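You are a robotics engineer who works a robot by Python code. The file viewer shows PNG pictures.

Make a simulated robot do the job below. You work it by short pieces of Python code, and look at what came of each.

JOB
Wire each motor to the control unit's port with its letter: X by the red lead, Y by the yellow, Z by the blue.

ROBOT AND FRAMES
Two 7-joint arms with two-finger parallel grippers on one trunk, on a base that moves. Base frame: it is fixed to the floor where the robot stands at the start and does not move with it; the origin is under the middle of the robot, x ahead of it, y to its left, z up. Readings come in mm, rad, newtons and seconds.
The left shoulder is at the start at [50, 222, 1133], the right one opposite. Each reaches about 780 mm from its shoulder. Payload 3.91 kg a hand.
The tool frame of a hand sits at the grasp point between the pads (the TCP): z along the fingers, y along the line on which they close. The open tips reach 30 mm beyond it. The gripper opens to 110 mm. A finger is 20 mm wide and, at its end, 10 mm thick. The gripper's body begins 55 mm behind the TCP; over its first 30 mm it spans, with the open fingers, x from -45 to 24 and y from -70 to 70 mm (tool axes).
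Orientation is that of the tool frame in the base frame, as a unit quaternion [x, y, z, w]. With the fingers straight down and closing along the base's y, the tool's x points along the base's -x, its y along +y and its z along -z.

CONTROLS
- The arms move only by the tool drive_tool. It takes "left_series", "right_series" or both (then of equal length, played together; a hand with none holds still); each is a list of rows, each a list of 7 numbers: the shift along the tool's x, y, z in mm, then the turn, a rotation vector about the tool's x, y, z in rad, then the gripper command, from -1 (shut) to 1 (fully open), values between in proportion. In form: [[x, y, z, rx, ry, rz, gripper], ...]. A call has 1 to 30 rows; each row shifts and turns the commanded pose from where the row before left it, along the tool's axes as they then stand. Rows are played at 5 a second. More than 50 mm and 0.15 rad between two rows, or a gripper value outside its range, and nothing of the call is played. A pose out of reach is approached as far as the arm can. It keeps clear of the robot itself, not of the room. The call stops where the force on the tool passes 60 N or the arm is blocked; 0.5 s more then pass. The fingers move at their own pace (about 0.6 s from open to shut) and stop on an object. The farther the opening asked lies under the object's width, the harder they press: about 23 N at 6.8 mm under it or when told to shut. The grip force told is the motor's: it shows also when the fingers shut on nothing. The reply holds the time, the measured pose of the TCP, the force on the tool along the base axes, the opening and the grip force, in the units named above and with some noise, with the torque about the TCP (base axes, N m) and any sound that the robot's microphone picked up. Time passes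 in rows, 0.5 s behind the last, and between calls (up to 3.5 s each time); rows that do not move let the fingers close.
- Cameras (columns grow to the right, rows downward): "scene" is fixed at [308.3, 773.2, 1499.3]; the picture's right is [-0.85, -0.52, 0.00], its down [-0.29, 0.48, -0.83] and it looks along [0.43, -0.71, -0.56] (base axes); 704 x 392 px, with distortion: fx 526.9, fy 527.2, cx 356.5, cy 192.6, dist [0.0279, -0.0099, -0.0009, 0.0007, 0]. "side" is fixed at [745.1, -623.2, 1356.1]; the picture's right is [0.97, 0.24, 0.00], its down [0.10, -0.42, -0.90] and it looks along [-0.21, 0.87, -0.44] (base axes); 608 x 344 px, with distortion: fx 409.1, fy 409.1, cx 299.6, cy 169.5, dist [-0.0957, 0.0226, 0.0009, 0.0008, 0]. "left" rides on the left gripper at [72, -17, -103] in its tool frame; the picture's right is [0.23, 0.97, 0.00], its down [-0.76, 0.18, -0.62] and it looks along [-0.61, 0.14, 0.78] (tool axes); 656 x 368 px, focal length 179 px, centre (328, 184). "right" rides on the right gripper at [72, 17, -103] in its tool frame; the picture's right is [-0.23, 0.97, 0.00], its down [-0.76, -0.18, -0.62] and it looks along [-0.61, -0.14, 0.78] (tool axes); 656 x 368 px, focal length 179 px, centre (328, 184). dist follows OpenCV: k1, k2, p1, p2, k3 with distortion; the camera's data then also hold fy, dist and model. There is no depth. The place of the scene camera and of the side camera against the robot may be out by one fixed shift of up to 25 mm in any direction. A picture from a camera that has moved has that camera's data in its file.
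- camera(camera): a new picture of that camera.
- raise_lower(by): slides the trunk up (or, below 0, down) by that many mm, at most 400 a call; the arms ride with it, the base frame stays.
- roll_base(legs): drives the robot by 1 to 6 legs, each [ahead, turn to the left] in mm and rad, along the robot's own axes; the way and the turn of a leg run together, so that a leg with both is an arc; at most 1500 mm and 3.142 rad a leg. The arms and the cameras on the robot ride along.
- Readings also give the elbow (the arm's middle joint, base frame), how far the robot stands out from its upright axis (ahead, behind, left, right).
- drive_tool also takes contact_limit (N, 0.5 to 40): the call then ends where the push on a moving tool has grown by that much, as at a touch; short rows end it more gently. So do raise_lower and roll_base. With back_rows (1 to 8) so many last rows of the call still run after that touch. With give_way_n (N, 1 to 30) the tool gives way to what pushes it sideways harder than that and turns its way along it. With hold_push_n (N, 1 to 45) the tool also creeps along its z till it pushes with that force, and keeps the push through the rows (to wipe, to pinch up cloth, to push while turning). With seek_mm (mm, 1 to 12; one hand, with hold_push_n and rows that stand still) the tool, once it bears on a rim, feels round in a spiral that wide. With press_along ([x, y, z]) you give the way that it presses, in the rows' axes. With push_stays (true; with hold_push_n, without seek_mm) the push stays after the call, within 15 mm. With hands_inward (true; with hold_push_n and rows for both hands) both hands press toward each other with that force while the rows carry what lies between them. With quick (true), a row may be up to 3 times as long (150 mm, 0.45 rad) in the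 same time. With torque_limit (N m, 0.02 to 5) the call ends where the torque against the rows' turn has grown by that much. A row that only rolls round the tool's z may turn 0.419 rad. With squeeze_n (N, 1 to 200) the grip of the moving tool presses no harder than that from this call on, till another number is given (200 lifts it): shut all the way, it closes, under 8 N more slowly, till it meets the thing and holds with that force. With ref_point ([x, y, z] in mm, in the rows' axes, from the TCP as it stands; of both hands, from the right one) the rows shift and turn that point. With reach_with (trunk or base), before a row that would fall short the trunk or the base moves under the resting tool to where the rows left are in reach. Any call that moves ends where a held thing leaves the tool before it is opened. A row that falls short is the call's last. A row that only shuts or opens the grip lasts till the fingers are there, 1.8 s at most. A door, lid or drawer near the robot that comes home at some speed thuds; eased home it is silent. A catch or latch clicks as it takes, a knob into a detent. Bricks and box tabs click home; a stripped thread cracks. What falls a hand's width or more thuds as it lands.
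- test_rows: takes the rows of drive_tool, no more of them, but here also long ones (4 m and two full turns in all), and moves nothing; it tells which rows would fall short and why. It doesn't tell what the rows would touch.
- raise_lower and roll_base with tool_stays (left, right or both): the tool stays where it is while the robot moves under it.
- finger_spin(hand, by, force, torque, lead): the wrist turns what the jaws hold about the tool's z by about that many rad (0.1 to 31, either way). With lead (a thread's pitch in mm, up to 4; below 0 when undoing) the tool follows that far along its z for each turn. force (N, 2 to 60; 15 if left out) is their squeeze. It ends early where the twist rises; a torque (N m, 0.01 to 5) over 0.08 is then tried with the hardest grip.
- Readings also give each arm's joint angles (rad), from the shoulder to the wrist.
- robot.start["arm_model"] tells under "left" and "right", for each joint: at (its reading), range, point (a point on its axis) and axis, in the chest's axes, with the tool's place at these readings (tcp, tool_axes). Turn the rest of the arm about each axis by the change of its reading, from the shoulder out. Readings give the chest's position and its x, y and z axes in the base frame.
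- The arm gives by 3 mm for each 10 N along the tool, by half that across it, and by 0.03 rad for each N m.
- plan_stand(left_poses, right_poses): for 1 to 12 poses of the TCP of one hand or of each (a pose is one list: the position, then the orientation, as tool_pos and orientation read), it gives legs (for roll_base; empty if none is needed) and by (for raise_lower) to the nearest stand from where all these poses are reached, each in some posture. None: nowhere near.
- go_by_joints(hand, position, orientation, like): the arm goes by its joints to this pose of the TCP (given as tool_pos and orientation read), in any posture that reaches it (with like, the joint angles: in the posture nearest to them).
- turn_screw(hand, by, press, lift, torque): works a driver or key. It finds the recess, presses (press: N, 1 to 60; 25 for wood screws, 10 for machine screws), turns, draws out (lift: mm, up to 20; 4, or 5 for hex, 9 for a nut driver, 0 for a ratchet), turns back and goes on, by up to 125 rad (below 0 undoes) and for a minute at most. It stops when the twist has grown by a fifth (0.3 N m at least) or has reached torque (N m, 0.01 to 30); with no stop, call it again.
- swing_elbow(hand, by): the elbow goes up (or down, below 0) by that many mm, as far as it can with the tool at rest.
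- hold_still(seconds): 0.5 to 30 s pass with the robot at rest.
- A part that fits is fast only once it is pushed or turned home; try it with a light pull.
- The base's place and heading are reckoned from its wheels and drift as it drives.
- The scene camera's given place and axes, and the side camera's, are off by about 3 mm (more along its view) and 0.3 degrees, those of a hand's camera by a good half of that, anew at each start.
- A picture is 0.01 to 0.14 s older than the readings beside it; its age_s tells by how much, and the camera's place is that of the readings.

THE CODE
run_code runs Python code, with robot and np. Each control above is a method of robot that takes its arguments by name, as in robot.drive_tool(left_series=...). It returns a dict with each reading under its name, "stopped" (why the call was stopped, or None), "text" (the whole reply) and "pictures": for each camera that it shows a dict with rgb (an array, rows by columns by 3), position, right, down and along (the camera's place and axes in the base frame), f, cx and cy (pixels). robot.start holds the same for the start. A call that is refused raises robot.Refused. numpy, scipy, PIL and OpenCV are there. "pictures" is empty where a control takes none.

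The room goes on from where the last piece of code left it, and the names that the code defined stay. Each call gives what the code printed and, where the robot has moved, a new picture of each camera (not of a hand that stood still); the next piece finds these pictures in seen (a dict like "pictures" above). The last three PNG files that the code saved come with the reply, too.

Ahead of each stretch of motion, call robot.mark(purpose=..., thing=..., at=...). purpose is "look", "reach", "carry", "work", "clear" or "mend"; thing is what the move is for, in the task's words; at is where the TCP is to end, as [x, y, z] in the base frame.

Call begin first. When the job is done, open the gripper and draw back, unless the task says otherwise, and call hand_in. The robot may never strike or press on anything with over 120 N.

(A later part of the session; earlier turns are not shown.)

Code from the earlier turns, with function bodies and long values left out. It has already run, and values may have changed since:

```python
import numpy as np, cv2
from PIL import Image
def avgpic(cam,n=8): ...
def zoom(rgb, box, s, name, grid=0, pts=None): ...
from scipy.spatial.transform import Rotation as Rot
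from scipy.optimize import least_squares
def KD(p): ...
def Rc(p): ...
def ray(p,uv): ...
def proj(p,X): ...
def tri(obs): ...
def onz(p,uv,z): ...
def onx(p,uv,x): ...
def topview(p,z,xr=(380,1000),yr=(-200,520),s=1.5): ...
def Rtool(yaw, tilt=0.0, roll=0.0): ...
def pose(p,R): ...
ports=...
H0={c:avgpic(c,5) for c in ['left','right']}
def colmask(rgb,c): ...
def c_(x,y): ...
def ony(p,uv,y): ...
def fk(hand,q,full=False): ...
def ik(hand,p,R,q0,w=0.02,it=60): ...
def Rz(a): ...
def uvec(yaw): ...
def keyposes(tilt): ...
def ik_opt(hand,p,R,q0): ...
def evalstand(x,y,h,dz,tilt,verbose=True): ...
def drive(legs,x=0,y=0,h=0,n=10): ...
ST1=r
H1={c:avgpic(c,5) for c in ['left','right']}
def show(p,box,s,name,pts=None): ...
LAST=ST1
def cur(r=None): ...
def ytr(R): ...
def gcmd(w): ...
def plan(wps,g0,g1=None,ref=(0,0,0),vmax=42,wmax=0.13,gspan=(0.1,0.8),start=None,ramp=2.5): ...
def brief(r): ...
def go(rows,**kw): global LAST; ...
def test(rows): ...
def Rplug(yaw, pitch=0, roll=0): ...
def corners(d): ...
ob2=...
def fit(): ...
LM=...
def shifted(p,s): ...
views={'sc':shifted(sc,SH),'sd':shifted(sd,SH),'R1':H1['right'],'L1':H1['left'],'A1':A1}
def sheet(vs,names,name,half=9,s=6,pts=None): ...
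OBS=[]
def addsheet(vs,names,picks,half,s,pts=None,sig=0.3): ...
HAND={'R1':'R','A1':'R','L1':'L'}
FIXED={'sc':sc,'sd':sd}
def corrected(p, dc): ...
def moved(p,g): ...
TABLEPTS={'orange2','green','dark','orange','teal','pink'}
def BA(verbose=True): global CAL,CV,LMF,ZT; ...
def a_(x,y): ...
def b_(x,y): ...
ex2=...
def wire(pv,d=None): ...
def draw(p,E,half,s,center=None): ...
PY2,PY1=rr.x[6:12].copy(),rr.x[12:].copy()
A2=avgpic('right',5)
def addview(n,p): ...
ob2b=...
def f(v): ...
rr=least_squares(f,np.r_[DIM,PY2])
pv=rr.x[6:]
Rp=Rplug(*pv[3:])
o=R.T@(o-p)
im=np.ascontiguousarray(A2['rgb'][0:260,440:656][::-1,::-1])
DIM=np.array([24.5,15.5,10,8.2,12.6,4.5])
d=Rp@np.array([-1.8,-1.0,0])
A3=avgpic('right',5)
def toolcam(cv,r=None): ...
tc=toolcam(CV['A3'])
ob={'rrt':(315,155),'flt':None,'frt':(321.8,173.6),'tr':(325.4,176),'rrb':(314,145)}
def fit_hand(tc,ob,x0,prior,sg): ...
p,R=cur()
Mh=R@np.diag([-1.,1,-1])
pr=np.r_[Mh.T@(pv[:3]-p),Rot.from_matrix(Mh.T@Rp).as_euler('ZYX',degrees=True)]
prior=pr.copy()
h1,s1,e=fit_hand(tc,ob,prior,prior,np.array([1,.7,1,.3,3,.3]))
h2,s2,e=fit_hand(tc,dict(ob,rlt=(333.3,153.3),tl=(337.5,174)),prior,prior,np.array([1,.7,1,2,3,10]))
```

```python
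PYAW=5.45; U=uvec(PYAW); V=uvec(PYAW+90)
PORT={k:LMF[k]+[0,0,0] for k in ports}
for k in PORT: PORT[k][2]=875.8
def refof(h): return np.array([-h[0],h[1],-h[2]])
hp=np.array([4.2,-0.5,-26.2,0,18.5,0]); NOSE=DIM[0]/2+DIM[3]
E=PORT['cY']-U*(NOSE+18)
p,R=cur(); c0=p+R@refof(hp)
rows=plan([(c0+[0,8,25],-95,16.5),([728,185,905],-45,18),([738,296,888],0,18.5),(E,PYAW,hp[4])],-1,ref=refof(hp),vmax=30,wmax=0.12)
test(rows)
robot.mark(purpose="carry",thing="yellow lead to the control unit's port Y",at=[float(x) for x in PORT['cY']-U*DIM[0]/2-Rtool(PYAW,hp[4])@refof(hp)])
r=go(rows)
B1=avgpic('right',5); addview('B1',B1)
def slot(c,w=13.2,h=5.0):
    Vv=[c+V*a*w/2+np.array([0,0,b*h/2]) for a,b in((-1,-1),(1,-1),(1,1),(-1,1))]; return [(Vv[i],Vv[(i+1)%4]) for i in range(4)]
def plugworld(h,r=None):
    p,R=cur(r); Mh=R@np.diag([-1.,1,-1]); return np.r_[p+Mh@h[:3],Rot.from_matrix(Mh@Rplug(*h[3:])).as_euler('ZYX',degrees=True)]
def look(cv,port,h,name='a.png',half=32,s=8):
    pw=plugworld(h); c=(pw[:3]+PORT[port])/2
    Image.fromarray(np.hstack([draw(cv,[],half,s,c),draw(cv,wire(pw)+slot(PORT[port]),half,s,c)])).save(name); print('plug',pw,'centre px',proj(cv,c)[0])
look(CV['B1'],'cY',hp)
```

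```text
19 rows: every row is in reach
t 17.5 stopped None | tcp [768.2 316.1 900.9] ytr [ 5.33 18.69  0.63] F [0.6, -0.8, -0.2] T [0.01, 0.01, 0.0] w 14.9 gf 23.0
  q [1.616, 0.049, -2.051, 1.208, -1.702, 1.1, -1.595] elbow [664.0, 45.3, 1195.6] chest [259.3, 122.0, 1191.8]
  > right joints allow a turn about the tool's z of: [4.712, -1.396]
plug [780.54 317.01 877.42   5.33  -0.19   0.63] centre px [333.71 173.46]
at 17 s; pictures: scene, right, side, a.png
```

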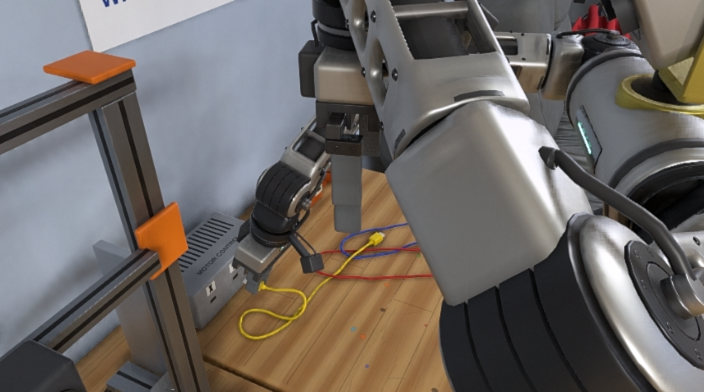

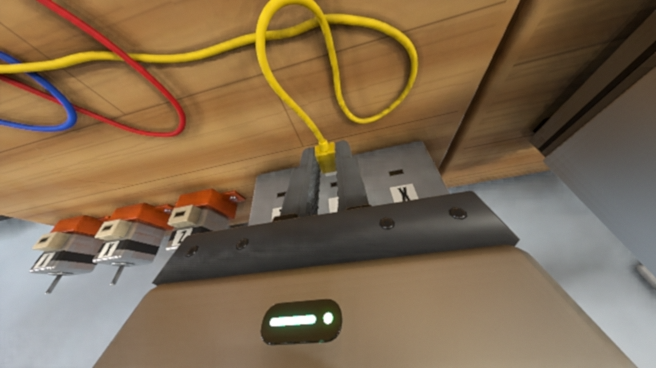

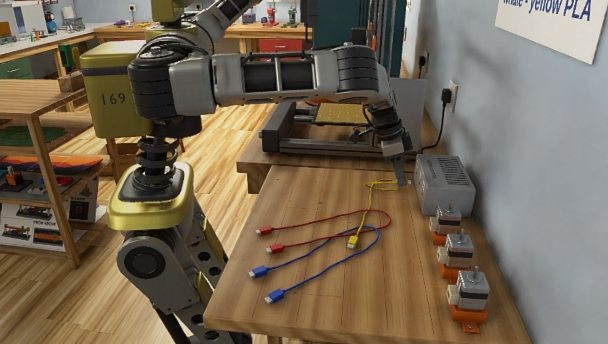

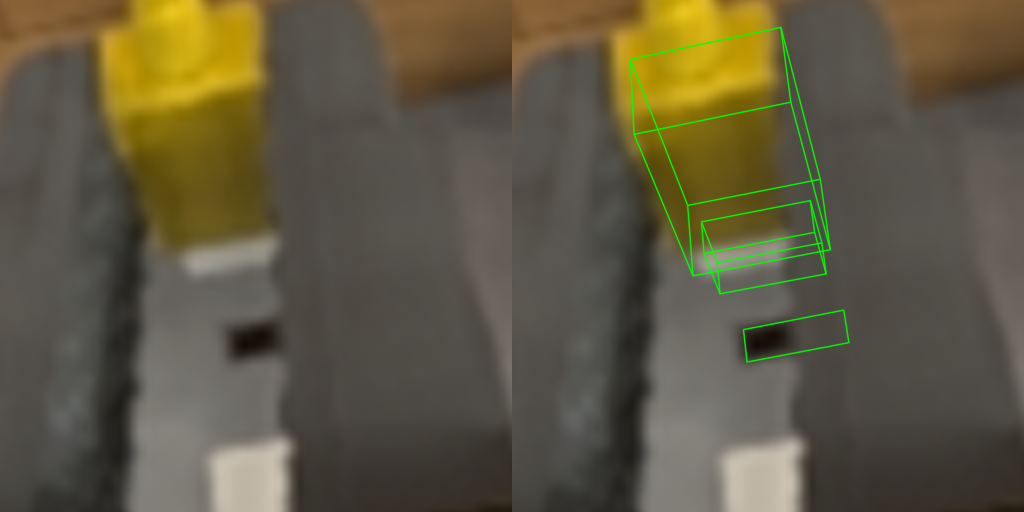

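```python
p,R=cur()
np.set_printoptions(precision=3)
q=LAST['pictures']['right']; print('with reply',R.T@(q['position']-p),(Rc(q)@R).ravel(),q['position'],q['along'])
for i in range(5):
    rr_=robot.camera(camera='right'); q=rr_['pictures']['right']; print(R.T@(q['position']-p),(Rc(q)@R).ravel(),q['position'],q['along'],q['age_s'])
print(rr_.keys(), rr_.get('clock'))
q=seen['right']; print('seen',q['position'],q['along'])
print(B1['position'],B1['along'])
for rr_ in (robot.start,):
    p_,R_=cur(rr_); q=rr_['pictures']['right']; print(R_.T@(q['position']-p_),(Rc(q)@R_).ravel())
```

```text
Traceback (most recent call last):
  File "code25", line 4, in <module>
    q=LAST['pictures']['right']; print('with reply',R.T@(q['position']-p),(Rc(q)@R).ravel(),q['position'],q['along'])
      ~~~~~~~~~~~~~~~~^^^^^^^^^
KeyError: 'right'
at 17 s; pictures: none, as the robot has not moved
```

```python
for i in range(6):
    rr_=robot.camera(camera='right'); q=rr_['pictures']['right']; print(R.T@(q['position']-p),(Rc(q)@R).ravel(),q['position'],q['along'],q['age_s'])
print(rr_.keys(), rr_.get('clock'))
q=seen['right']; print('seen',q['position'],q['along'])
print(B1['position'],B1['along'])
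for rr_,q in ((robot.start,robot.start['pictures']['right']),(robot.start,H0['right']),(ST1,H1['right'])):
    p_,R_=cur(rr_); print(R_.T@(q['position']-p_),(Rc(q)@R_).ravel())
```

```text
[  73.436   16.344 -103.727] [-0.228  0.974  0.002 -0.761 -0.177 -0.624 -0.607 -0.143  0.781] [664.4 322.  975.8] [ 0.835 -0.06  -0.547] 0.019
[  73.436   16.344 -103.727] [-0.228  0.974  0.002 -0.761 -0.177 -0.624 -0.607 -0.143  0.781] [664.4 322.  975.8] [ 0.835 -0.06  -0.547] 0.019
[  73.436   16.344 -103.727] [-0.228  0.974  0.002 -0.761 -0.177 -0.624 -0.607 -0.143  0.781] [664.4 322.  975.8] [ 0.835 -0.06  -0.547] 0.019
[  73.436   16.344 -103.727] [-0.228  0.974  0.002 -0.761 -0.177 -0.624 -0.607 -0.143  0.781] [664.4 322.  975.8] [ 0.835 -0.06  -0.547] 0.019
[  73.436   16.344 -103.727] [-0.228  0.974  0.002 -0.761 -0.177 -0.624 -0.607 -0.143  0.781] [664.4 322.  975.8] [ 0.835 -0.06  -0.547] 0.019
[  73.436   16.344 -103.727] [-0.228  0.974  0.002 -0.761 -0.177 -0.624 -0.607 -0.143  0.781] [664.4 322.  975.8] [ 0.835 -0.06  -0.547] 0.019
dict_keys(['stopped', 'text', 'taken', 'pictures']) None
seen [664.4 322.  975.8] [ 0.835 -0.06  -0.547]
[664.4 322.  975.8] [ 0.835 -0.06  -0.547]
[  72.763   16.346 -102.146] [-0.229  0.973 -0.001 -0.762 -0.18  -0.622 -0.605 -0.142  0.783]
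[  72.763   16.346 -102.146] [-0.229  0.973 -0.001 -0.762 -0.18  -0.622 -0.605 -0.142  0.783]
[  72.648   16.009 -103.9  ] [-0.228  0.974 -0.    -0.761 -0.179 -0.624 -0.607 -0.142  0.781]
at 17 s; pictures: none, as the robot has not moved
```

```python
np.set_printoptions(precision=2)
print(A2['position'],A3['position'],A3['position']-A2['position'])
for v in ('A2','A3','B1'): CV[v]=corrected(views[v],CAL['R'])
LM.update(LMF)
_v=dict(views); views.update({v:CV[v] for v in ('A2','A3','B1')})
names=['orange2','green','w2','s2','s3','m1','m2','m3','cZ','cY','cX']
sheet(['A2','A3','B1'],names[:6],'a.png',half=12,s=7)
sheet(['A2','A3','B1'],names[5:],'b.png',half=12,s=7)
SHV={v:CV[v] for v in ('A2','A3','B1')}
views.update(_v)
zoom(B1['rgb'],(240,130,460,225),5,'c.png',10)
```

```text
[783.1 171.3 950.8] [782.9 172.6 952.6] [-0.2  1.3  1.8]
at 17 s; pictures: a.png, b.png, c.png
```

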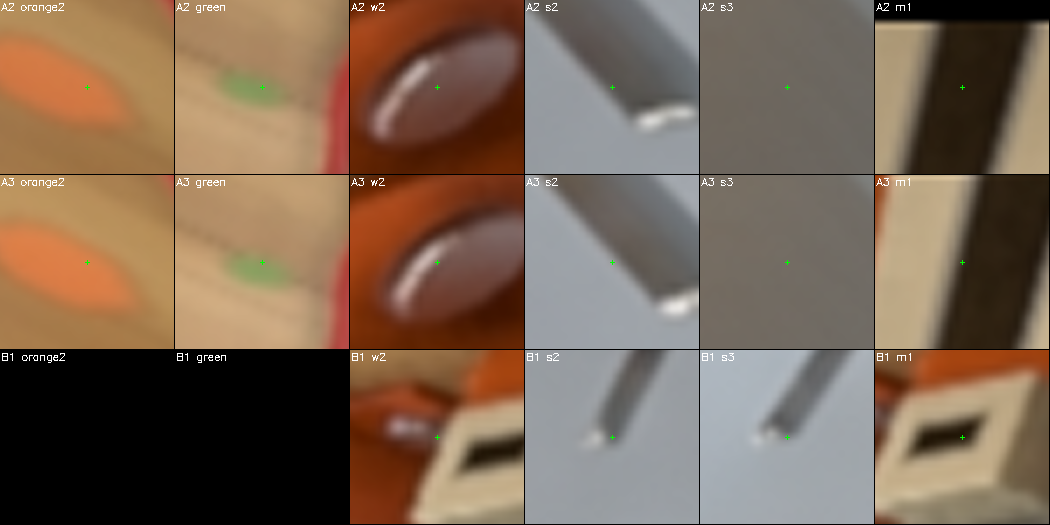

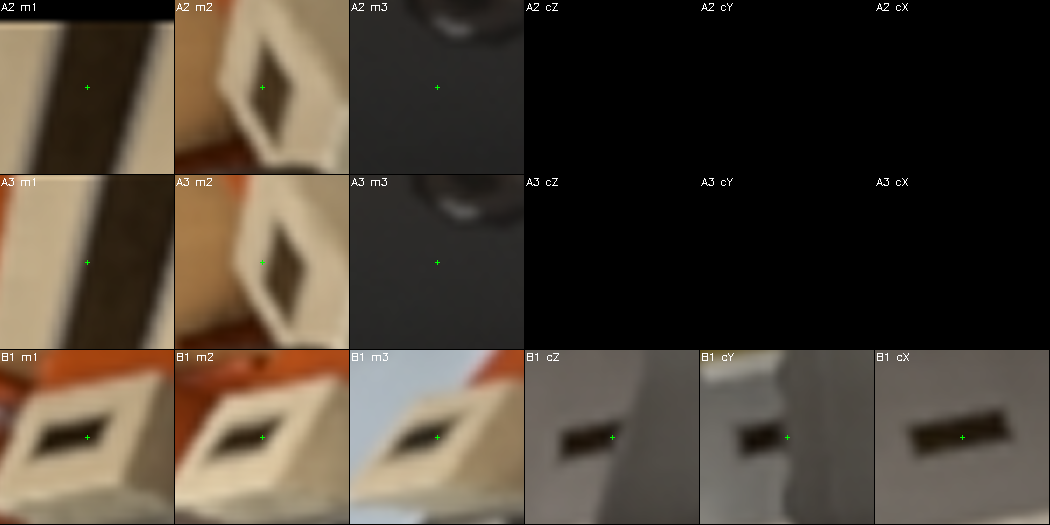

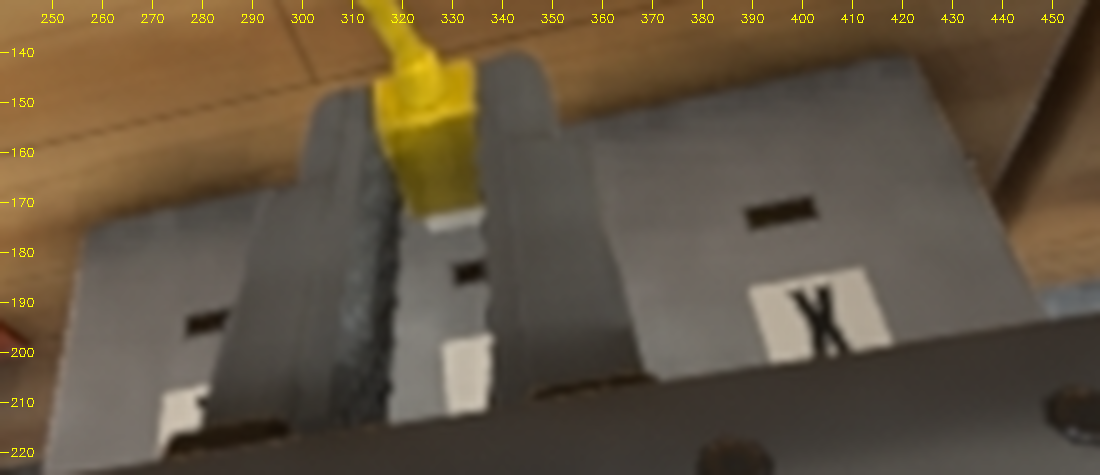

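```python
def add2(vs,names,picks,half,s,cams,sig=0.3):
    n=(2*half+1)*s
    for (x,y,*o) in picks:
        v=vs[int(y//n)]; k=names[int(x//n)]; uv=proj(cams[v],LM[k])[0]
        OBS.append((v,k,uv+(np.array([x%n,y%n])-(n-1)/2)/s,o[0] if o else sig))
add2(['A2','A3','B1'],names[:6],[(251,89,.4),(447,87,.6),(255,270,.4),(466,264,.7),(413,428,.6),(602,440,.6),(773,434,.6)],12,7,SHV)
add2(['A2','A3','B1'],names[5:],[(271,92),(284,270),(71,437),(246,437),(424,437),(959,433,.2)],12,7,SHV)
# half hidden slots: centre from the seen edge plus the half width of the model
for k,(x,y) in (('cZ',(559,445)),('cY',(739,442))):
    c=proj(SHV['B1'],LM[k])[0]; e=proj(SHV['B1'],LM[k]-V*6.7)[0]
    OBS.append(('B1',k,c+(np.array([x%175,y%175])-87)/7+(c-e),0.25))
def blob(p,uv,rad,fn):
    x0,y0=int(uv[0]-rad),int(uv[1]-rad); a=p['rgb'][max(y0,0):y0+2*rad+1,max(x0,0):x0+2*rad+1].astype(float); m=fn(a)
    lo_,hi_=np.percentile(m,30),m.max(); w=np.clip((m-lo_)/(hi_-lo_)-0.4,0,0.3); Y,X=np.indices(w.shape)
    return np.array([(w*X).sum(),(w*Y).sum()])/w.sum()+[max(x0,0),max(y0,0)]
for v,uv in (('A2',(32,103)),('A3',(40,104))):
    b=blob(views[v],uv,16,lambda a:a[...,0]-a[...,1]); print(v,b); OBS.append((v,'orange2',b,0.5))
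import inspect
def BA(verbose=True):
    global CAL,LMF,ZT,CV
    names=sorted({o[1] for o in OBS}); hv=[v for v in HAND]
    def cams(x):
        C={}
        for i,v in enumerate(('sc','sd')): C[v]=moved(corrected(FIXED[v],x[12+6*i:18+6*i]),x[24:28])
        for j,v in enumerate(hv):
            C[v]=corrected(corrected(views[v],x[0:6] if HAND[v]=='R' else x[6:12]),x[29+6*j:35+6*j])
        return C
    n0=29+6*len(hv)
    sig=np.r_[np.tile([1.7,1.7,3,.003,.003,.003],2),np.tile([3,3,5,.005,.005,.005],2),[30,30,30,.01],100,np.tile([.7,.7,.7,.001,.001,.001],len(hv))]
    byv={}
    for v,k,uv,s in OBS: byv.setdefault(v,[]).append((names.index(k),uv,s))
    byv={v:(np.array([a[0] for a in l]),np.array([a[1] for a in l]),np.array([a[2] for a in l])) for v,l in byv.items()}
    ti=[names.index(k) for k in TABLEPTS if k in names]; pi=[names.index(k) for k in ports]
    def f(x):
        C=cams(x); X=x[n0:].reshape(-1,3); res=[x[:n0]/sig,(X[ti,2]-845-x[28])/0.1,[(845+x[28]-840.2)/0.7],(X[pi,2]-X[pi,2].mean())/0.2]
        for v,(ii,uv,s) in byv.items(): res.append(((proj(C[v],X[ii])-uv)/s[:,None]).ravel())
        return np.concatenate(res)
    x0=np.r_[np.zeros(n0),np.array([LM[k] for k in names],float).ravel()]; x0[24:27]=[-4,1,-9]; x0[28]=-4.7
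    r=least_squares(f,x0,x_scale=np.r_[np.minimum(sig,3),np.ones(len(x0)-n0)],loss='soft_l1',f_scale=2); x=r.x
    sdv=np.sqrt(np.diag(np.linalg.pinv(r.jac.T@r.jac)))
    CAL={'R':x[:6],'L':x[6:12]}; CV=cams(x); ZT=845+x[28]; LMF={k:x[n0+3*i:n0+3*i+3] for i,k in enumerate(names)}
    if verbose:
        print('rms',np.sqrt(np.mean(r.fun**2)),'R',x[:3],np.degrees(x[3:6]),'+-',sdv[:3],'L',x[6:9],np.degrees(x[9:12]),'shift',x[24:27],np.degrees(x[27]),'ZT %.2f +- %.2f'%(ZT,sdv[28]))
        for k in ports: i=names.index(k); print(k,LMF[k],'+-',sdv[n0+3*i:n0+3*i+3])
        for j,v in enumerate(hv): print(v,x[29+6*j:32+6*j],end='; ')
        for v,k,uv,s in OBS:
            e=proj(CV[v],LMF[k])[0]-uv
            if np.abs(e).max()>2.5*s: print('  outlier',v,k,e)
BA()
```

```text
A2 [ 33.2  101.94]
A3 [ 41.31 102.29]
rms 0.49022058392592793 R [ 0.51 -0.11  2.41] [-0.   -0.01 -0.07] +- [0.63 0.74 0.7 ] L [ 0.32 -0.16  1.66] [0.03 0.1  0.  ] shift [-3.27  2.04 -9.59] -0.31934566587028884 ZT 840.34 +- 0.65
cX [812.74 378.07 875.82] +- [0.87 0.82 0.79]
cY [818.34 320.22 875.76] +- [0.81 0.74 0.79]
cZ [823.59 262.26 875.79] +- [0.75 0.72 0.79]
m1 [836.59 135.26 875.8 ] +- [0.69 0.74 0.79]
m2 [846.42  30.83 875.69] +- [0.66 0.8  0.77]
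m3 [856.92 -74.7  875.66] +- [0.8  0.94 0.78]
R1 [-0.06 -0.09 -0.26]; A1 [ 0.32  0.14 -0.88]; L1 [ 0.05 -0.03  0.09]; A2 [0.36 0.11 0.36]; A3 [-0.7  -0.28  0.61]; B1 [0.12 0.09 0.21];   outlier B1 w2 [1.51 1.12]
at 17 s; pictures: none, as the robot has not moved
```

```python
PORT={k:LMF[k].copy() for k in ports}
for k in PORT: PORT[k][2]=875.75
print('yaw',np.degrees(np.arctan2(PORT['m3'][0]-PORT['cX'][0],PORT['cX'][1]-PORT['m3'][1])))
PYAW=5.55; U=uvec(PYAW); V=uvec(PYAW+90)
def f(v):
    d=v[:6]; pv=v[6:12]; C=corners(d); res=[]; R=Rplug(*pv[3:])
    for vv,ob in (('A1',ob2),('A2',ob2b)):
        for k,uv in ob.items(): res+=list((proj(CV[vv],pv[:3]+R@np.array(C[k]))[0]-uv)/0.4)
    for vv,k,uv in ex2: res+=list((proj(CV[vv],pv[:3]+R@np.array(C[k]))[0]-uv)/0.5)
    low=min((pv[:3]+R@np.array([sx*d[0]/2,sy*d[1]/2,-d[2]/2]))[2] for sx in(-1,1) for sy in (-1,1)); res.append((low-ZT)/0.4)
    res+=[(d[5]-4.5)/0.3]
    return res
rr=least_squares(f,np.r_[DIM,PY2]); print(rr.x[:6],rr.x[6:],np.abs(rr.fun).max()); print(np.sqrt(np.diag(np.linalg.inv(rr.jac.T@rr.jac))))
pv=rr.x[6:]; DIM=rr.x[:6].copy(); NOSE=DIM[0]/2+DIM[3]
RM=np.array([-0.2283,0.9736,0.0002,-0.7613,-0.1786,-0.6233,-0.6068,-0.1425,0.7820]).reshape(3,3); u_,_,v_=np.linalg.svd(RM); RM=u_@v_
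PM=np.array([72.3,16.6,-103.2])
def handof(cv):
    """tool pose implied by a corrected camera"""
    Rt=Rc(cv).T@Rot.from_rotvec(CAL['R'][3:6]).as_matrix().T@RM
    return cv['position']-Rt@(PM+RM.T@CAL['R'][:3]),Rt
def asr(pr): return {'right_tool_pos':pr[0],'right_orientation':Rot.from_matrix(pr[1]).as_quat()}
for v in ('A2','A3','B1'): print(v,handof(CV[v])[0],ytr(handof(CV[v])[1]))
def inhand(pv,cv):
    p,R=handof(cv); Mh=R@np.diag([-1.,1,-1]); return np.r_[Mh.T@(pv[:3]-p),Rot.from_matrix(Mh.T@Rplug(*pv[3:])).as_euler('ZYX',degrees=True)]
pr=inhand(pv,CV['A3']); print('from the table',pr)
TC=toolcam(CV['B1'],asr(handof(CV['B1'])))
ob={'rrt':(314.8,155.3),'frt':(322,173.5),'tr':(325.4,176),'rrb':(314.3,145.5)}
prior=pr.copy(); prior[[1,3,5]]=0
hp,s1,e=fit_hand(TC,ob,prior,prior,np.array([.7,.7,.7,.3,2,.3])); print(hp,s1,e)
def offs(cv,h,port):
    pw=plugworld(h,asr(handof(cv))); tip=pw[:3]+Rplug(*pw[3:])@[NOSE,0,0]; d=PORT[port]-tip
    print('plug',pw,'tip to port: along %.2f left %.2f up %.2f'%(d@U,d@V,d[2])); return pw,tip
def look(cv,port,h,name='a.png',half=32,s=8):
    pw,tip=offs(cv,h,port); c=(pw[:3]+PORT[port])/2
    Image.fromarray(np.hstack([draw(cv,[],half,s,c),draw(cv,wire(pw)+slot(PORT[port],13.4,5.2),half,s,c)])).save(name); print('centre px',proj(cv,c)[0])
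look(CV['B1'],'cY',hp)
S1={c:avgpic(c,5) for c in('scene','side')}
def fixcam(c,p): q=dict(CV['sc' if c=='scene' else 'sd']); q['rgb']=p['rgb']; return q
pw,tip=offs(CV['B1'],hp,'cY')
Image.fromarray(np.hstack([draw(fixcam(c,S1[c]),E_,20,12,tip) for c in('side',) for E_ in ([],wire(pw)+slot(PORT['cY']))])).save('b.png')
```

```text
yaw 5.572401220740417
[24.69 15.21  9.89  8.23 12.53  4.5 ] [750.19  66.98 846.8  -97.9    3.31   2.59] 3.184848322957663
[0.86 0.22 0.43 0.53 0.41 0.3  0.13 0.33 0.37 0.44 1.75 0.84]
A2 [753.14  75.74 871.96] [-97.89  16.28  -0.17]
A3 [751.94  77.41 873.28] [-97.86  16.3   -0.24]
B1 [767.29 315.65 901.1 ] [ 5.32 18.73  0.51]
from the table [  2.71  -0.2  -28.38  -0.02  19.6    2.82]
[  3.    -1.18 -27.96  -0.16  19.04   0.02] [0.37 0.2  0.59 0.28 0.83 0.3 ] [-0.5  -0.5   0.84 -0.21  0.8  -0.39 -0.23  0.6 ]
plug [779.14 315.8  875.58   5.17   0.32   0.58] tip to port: along 18.86 left 0.74 up 0.29
centre px [332.45 172.18]
plug [779.14 315.8  875.58   5.17   0.32   0.58] tip to port: along 18.86 left 0.74 up 0.29
at 17 s; pictures: a.png, b.png
```

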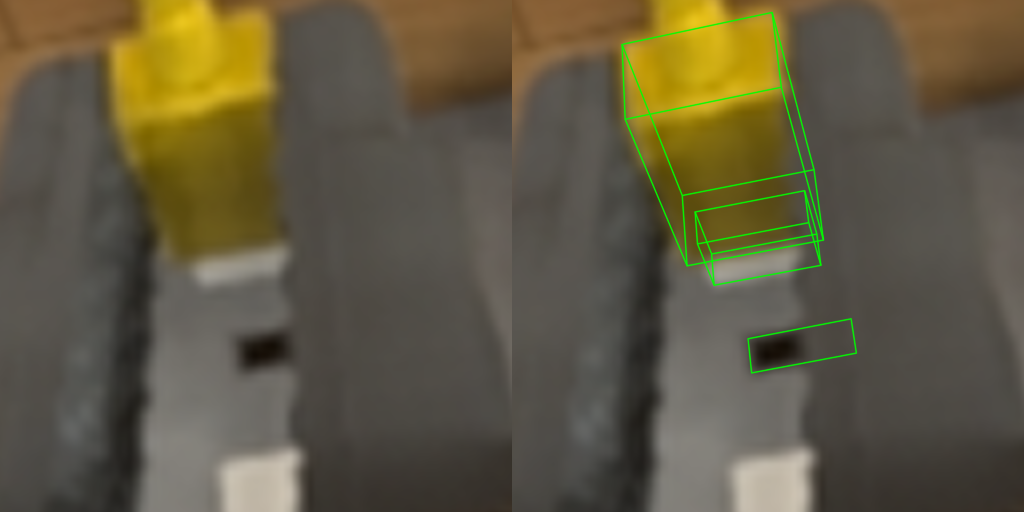

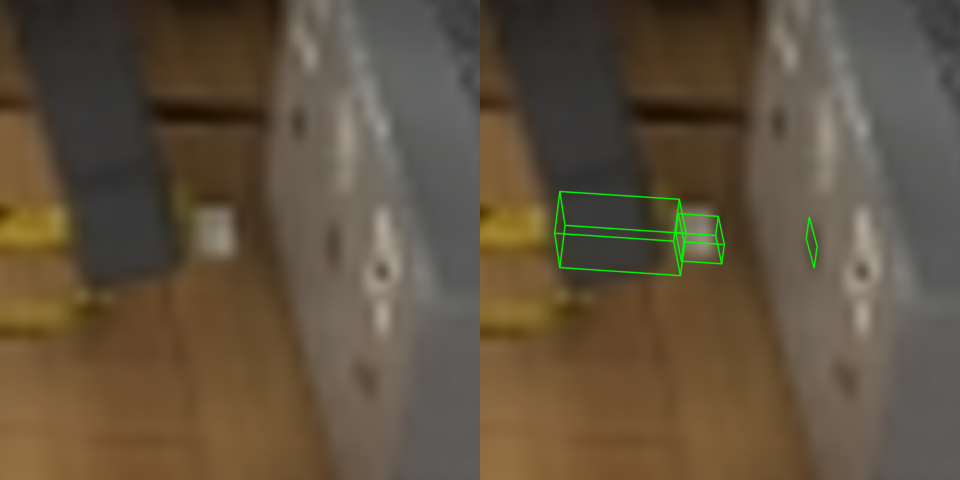

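```python
def delta_rows(steps,Rt,dR=None,ref=(0,0,0),g=-1):
    """steps: world shifts of ref point, one per row; dR (world) is spread over the first rows"""
    rows=[]; R=Rt.copy(); ref=np.array(ref,float); k=min(3,len(steps))
    rv=np.zeros(3) if dR is None else Rot.from_matrix(dR).as_rotvec()/k
    for i,s in enumerate(steps):
        R2=Rot.from_rotvec(rv).as_matrix()@R if i<k else R
        d=np.array(s,float)-(R2-R)@ref
        rows.append([float(x) for x in np.r_[R.T@d,Rot.from_matrix(R.T@R2).as_rotvec(),g]]); R=R2
    return rows
Z=np.array([0,0,1.])
def insert_rows(cv,h,port,dz=0.,dy=0.,gap=3.,deep=3.,dpitch=0.):
    pw,tip=offs(cv,h,port); Rt=handof(cv)[1]; d=PORT[port]-tip+Z*dz+V*dy
    dR=Rplug(PYAW,dpitch)@Rplug(*pw[3:]).T
    tipref=refof(h[:3]+Rplug(*h[3:])@[NOSE,0,0]); first=d-U*gap; n=max(3,int(np.ceil(np.linalg.norm(first)/5)))
    al=first@U; lat=first-al*U
    steps=[U*al/n+(lat/(n-1) if i<n-1 else 0) for i in range(n)]
    m=int(np.ceil((gap+DIM[3]+deep)/2)); steps+=[U*(gap+DIM[3]+deep)/m]*m
    return delta_rows(steps,Rt,dR,tipref)
rows=insert_rows(CV['B1'],hp,'cY',dz=-0.5)
robot.mark(purpose="work",thing="yellow lead into the control unit's port Y",at=[float(x) for x in PORT['cY']-U*DIM[0]/2-Rtool(PYAW,hp[4])@refof(hp)])
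r=go(rows,contact_limit=8)
B2=avgpic('right',5); addview('B2',B2); look(CV['B2'],'cY',hp)
S1={c:avgpic(c,5) for c in('side',)}
pw,tip=offs(CV['B2'],hp,'cY')
Image.fromarray(np.hstack([draw(fixcam(c,S1[c]),E_,20,12,tip) for c in('side',) for E_ in ([],wire(pw)+slot(PORT['cY']))])).save('b.png')
```

```text
plug [779.14 315.8  875.58   5.17   0.32   0.58] tip to port: along 18.86 left 0.74 up 0.29
t 20.3 stopped stopped in row 12 (right hand): the force on the tool changed by as much as was asked; the commanded pose now lies on the row's line, as far along as the tool got | tcp [791.8 318.6 899.6] ytr [ 5.61 18.64 -0.46] F [0.1, -0.3, 0.7] T [0.01, 0.0, 0.03] w 14.9 gf 22.8
  q [1.587, 0.019, -2.039, 1.07, -1.669, 1.108, -1.721] elbow [660.4, 57.5, 1186.1] chest [259.3, 122.0, 1191.8]
  > right joints allow a turn about the tool's z of: [4.712, -1.222]
  > stopped in row 12 (right hand): the force on the tool changed by as much as was asked; the commanded pose now lies on the row's line, as far along as the tool got
plug [802.45 318.04 874.5    5.69   0.48  -0.46] tip to port: along -4.56 left 0.58 up 1.42
centre px [329.73 164.93]
plug [802.45 318.04 874.5    5.69   0.48  -0.46] tip to port: along -4.56 left 0.58 up 1.42
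at 20 s; pictures: scene, right, side, a.png, b.png
```

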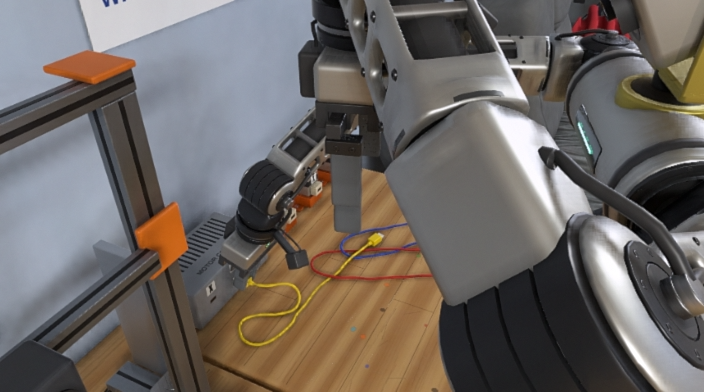

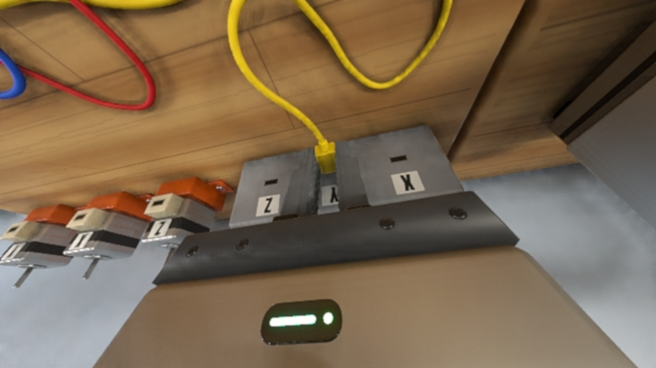

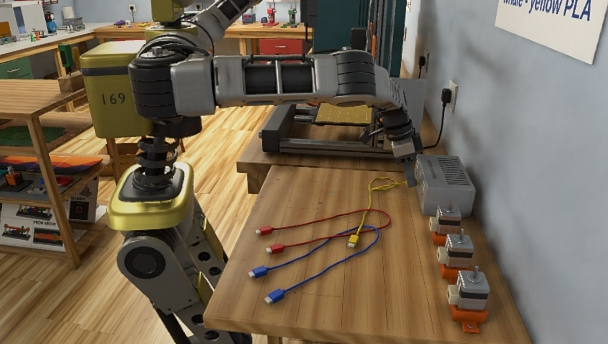

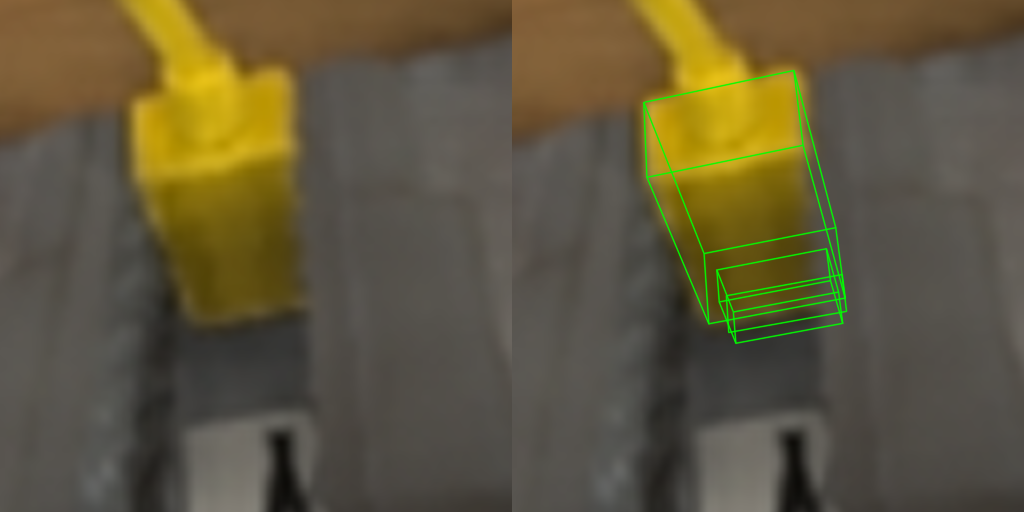

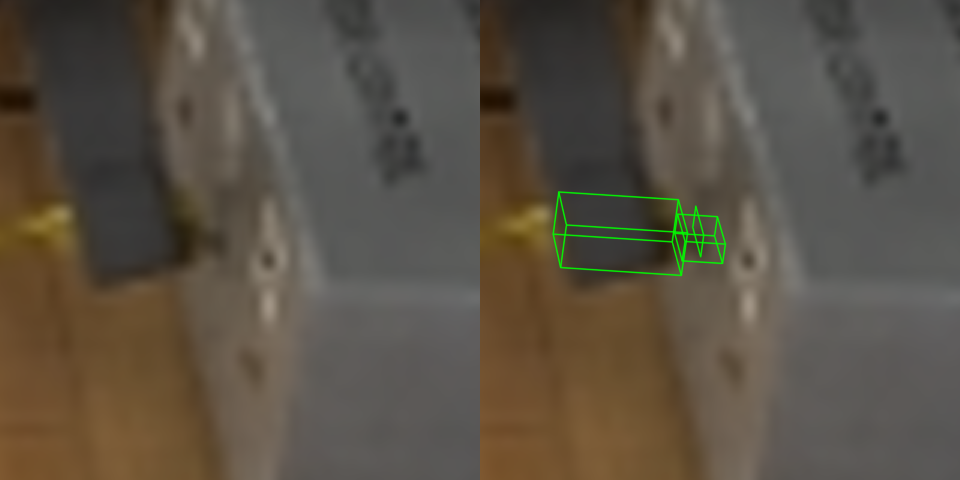

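```python
p,R=cur()
r=go(delta_rows([U*1.25]*7,R),contact_limit=22)
def sideview(cv,h,port,name='b.png'):
    s=avgpic('side',5); pw,tip=offs(cv,h,port)
    Image.fromarray(np.hstack([draw(fixcam('side',s),E_,20,12,tip) for E_ in ([],wire(pw)+slot(PORT[port]))])).save(name)
B3=avgpic('right',5); cv=corrected(B3,CAL['R']); look(cv,'cY',hp); sideview(cv,hp,'cY')
```

```text
t 22.1 stopped None | tcp [795.5 319.5 899.8] ytr [ 5.73 18.41 -0.46] F [-7.7, -3.7, 1.3] T [-0.11, 0.19, -0.03] w 14.9 gf 22.5
  q [1.58, 0.012, -2.033, 1.042, -1.66, 1.11, -1.744] elbow [660.4, 56.6, 1185.4] chest [258.8, 121.2, 1190.8]
  > right joints allow a turn about the tool's z of: [4.712, -1.222]
  > heard: snap
plug [805.48 319.41 873.92   5.58   0.57  -0.45] tip to port: along -7.70 left -0.45 up 2.03
centre px [328.79 164.19]
plug [805.48 319.41 873.92   5.58   0.57  -0.45] tip to port: along -7.70 left -0.45 up 2.03
at 23 s; pictures: scene, right, side, a.png, b.png
```

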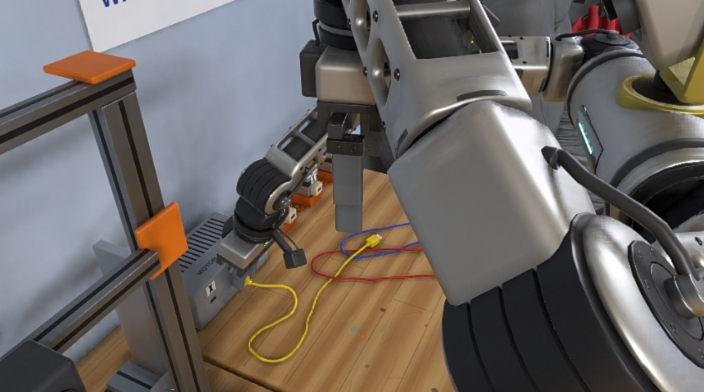

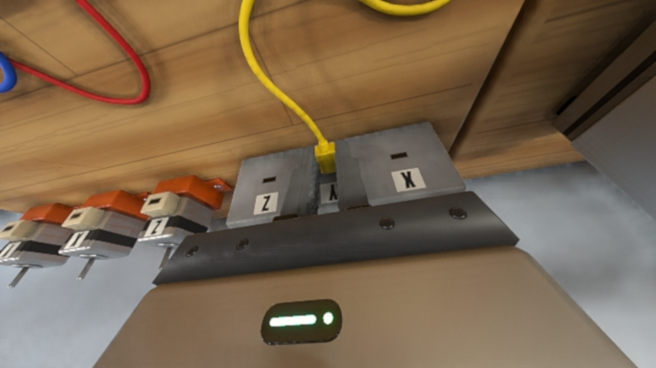

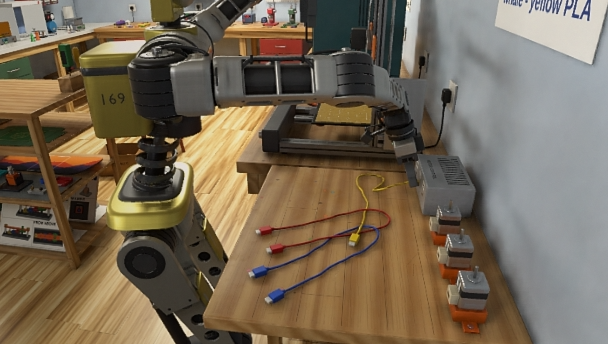

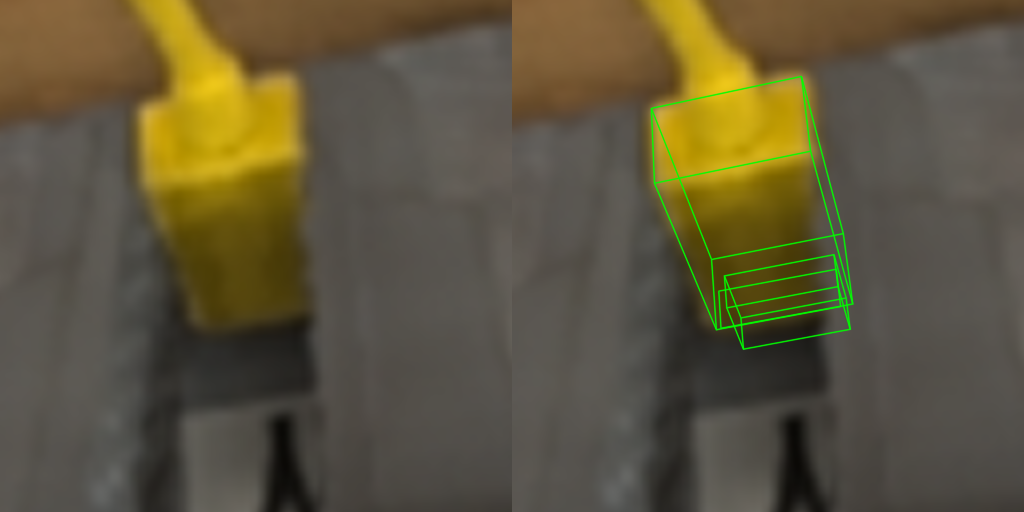

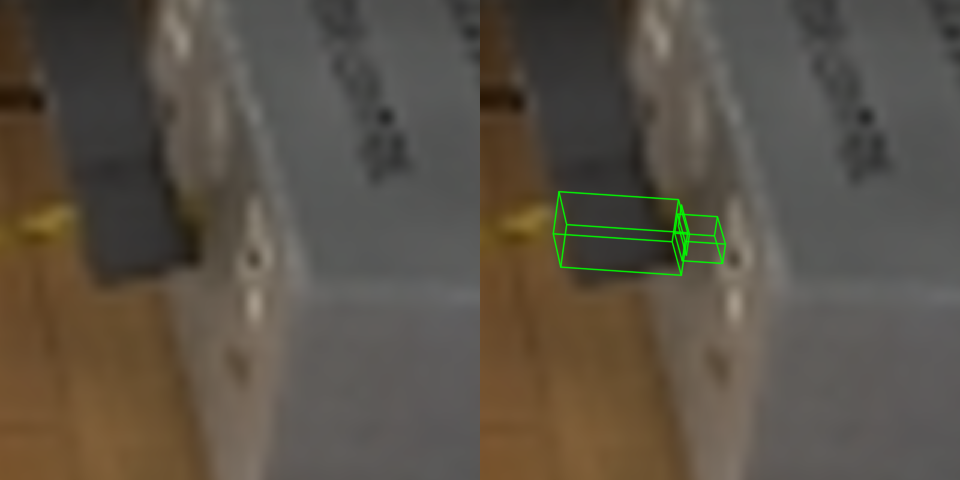

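```python
p,R=cur()
r=go(delta_rows([-U*2.0]*3+[-U*1.0]+[np.zeros(3)]*2,R))
B4=avgpic('right',3); cv=corrected(B4,CAL['R']); look(cv,'cY',hp)
print(np.abs(B4['rgb'].astype(float)-B3['rgb'])[140:220,360:460].mean())
def shiftof(a,b,box):
    x0,y0,x1,y1=box; g=lambda p:cv2.cvtColor(p['rgb'],cv2.COLOR_RGB2GRAY).astype(np.float32)[y0:y1,x0:x1]
    W=np.eye(2,3,dtype=np.float32); cv2.findTransformECC(g(a),g(b),W,cv2.MOTION_TRANSLATION); return W[:,2]
print('X slot shift',shiftof(B3,B4,(380,145,425,195)),'vs B2',shiftof(B3,B2,(380,145,425,195)),'plug',shiftof(B3,B4,(310,140,340,176)))
```

```text
t 24.2 stopped None | tcp [795.4 319.3 899.4] ytr [ 5.78 19.24 -0.17] F [3.6, 0.7, -1.4] T [0.04, -0.07, 0.01] w 14.9 gf 23.1
  q [1.587, 0.021, -2.042, 1.07, -1.682, 1.098, -1.714] elbow [661.8, 55.7, 1188.3] chest [260.6, 122.0, 1192.2]
  > right joints allow a turn about the tool's z of: [4.712, -1.222]
plug [805.83 317.16 875.13   5.59  -0.24  -0.17] tip to port: along -7.83 left 1.82 up 0.53
centre px [330.01 163.27]
1.97175
X slot shift [ 0.05 -0.12] vs B2 [-0.65  2.92] plug [0.11 0.05]
at 24 s; pictures: scene, side, a.png
```

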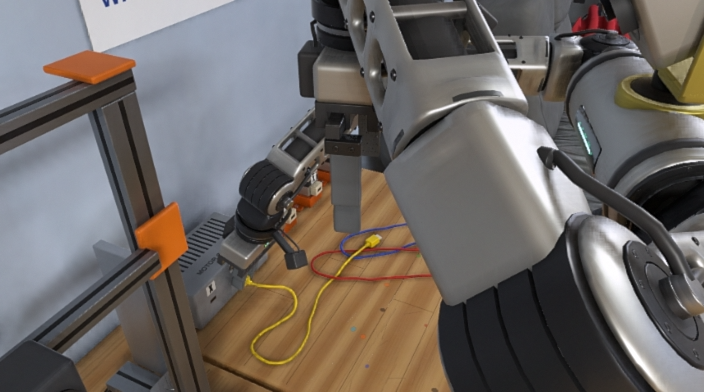

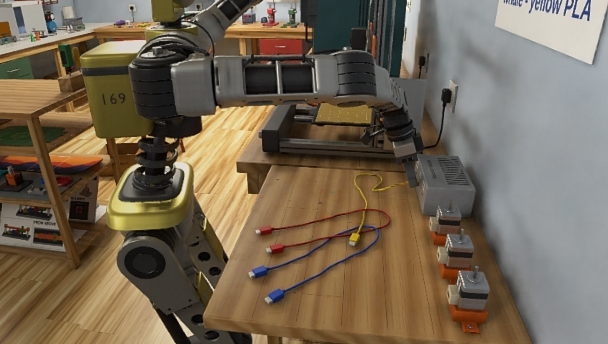

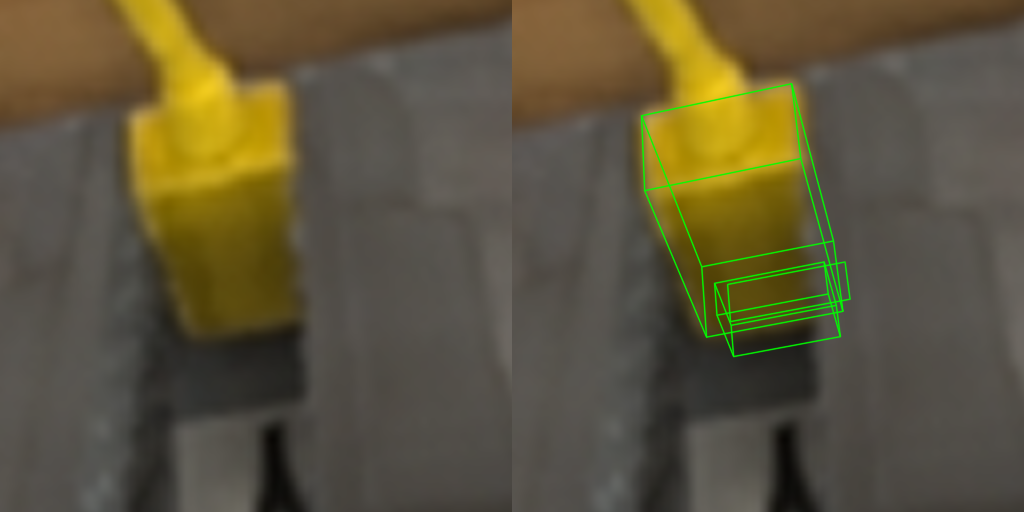

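```python
def fixed_now(n=4): return {c:fixcam(c,avgpic(c,n)) for c in('scene','side')}
F=fixed_now()
Lc=corrected(avgpic('left',4),CAL['L'])
def chroma(rgb,c):
    a=rgb.astype(float); R_,G_,B_=a[...,0],a[...,1],a[...,2]; s=a.sum(-1)+30
    if c=='Y': return np.clip(((G_-B_)/s-0.17)/0.12,0,1)
    if c=='R': return np.clip(((R_-G_)/s-0.2)/0.18,0,1)
    if c=='B': return np.clip(((B_-R_)/s+0.05)/0.3,0,1)
def sil(p,pv,o,n,ss=6,parts=('body','neck')):
    L,W,Hh,tl,tw,th=DIM; R=Rplug(*pv[3:]); im=np.zeros((n*ss,n*ss),np.uint8)
    sh={'body':np.array([[x,y,z] for x in(-L/2,L/2) for y in(-W/2-.2,W/2+.2) for z in(-Hh/2,Hh/2)]),
        'neck':np.array([[x,3.2*np.cos(a),3.2*np.sin(a)] for x in(-L/2,-L/2-8) for a in np.arange(8)*np.pi/4]),
        'cable':np.array([[x,2*np.cos(a),2*np.sin(a)] for x in(-L/2,-L/2-22) for a in np.arange(8)*np.pi/4]),
        'tip':np.array([[x,y,z] for x in(L/2,L/2+tl) for y in(-tw/2,tw/2) for z in(-th/2,th/2)])}
    for k in parts:
        uv=(proj(p,sh[k]@R.T+pv[:3])-o+0.5)*ss-0.5
        cv2.fillConvexPoly(im,cv2.convexHull((uv*16).round().astype(np.int32)),255,cv2.LINE_AA,4)
    return cv2.resize(im.astype(np.float32)/255,(n,n),interpolation=cv2.INTER_AREA)
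def show_plug(cams,pv,name='a.png'):
    T=[]
    for c in cams:
        d=(pv[:3]-c['position'])@c['along']; half=int(np.clip(c['f']*30/d,10,40)); s=max(4,150//half)
        T.append(cv2.resize(np.vstack([draw(c,[],half,s,pv[:3]),draw(c,wire(pv),half,s,pv[:3])]),(300,600)))
    Image.fromarray(np.hstack(T)).save(name)
show_plug([F['scene'],F['side'],Lc],PY1)
zoom(F['scene']['rgb'],(220,210,440,380),5,'b.png',10)
zoom(F['side']['rgb'],(300,150,440,270),7,'c.png',10)
```

```text
at 24 s; pictures: a.png, b.png, c.png
```

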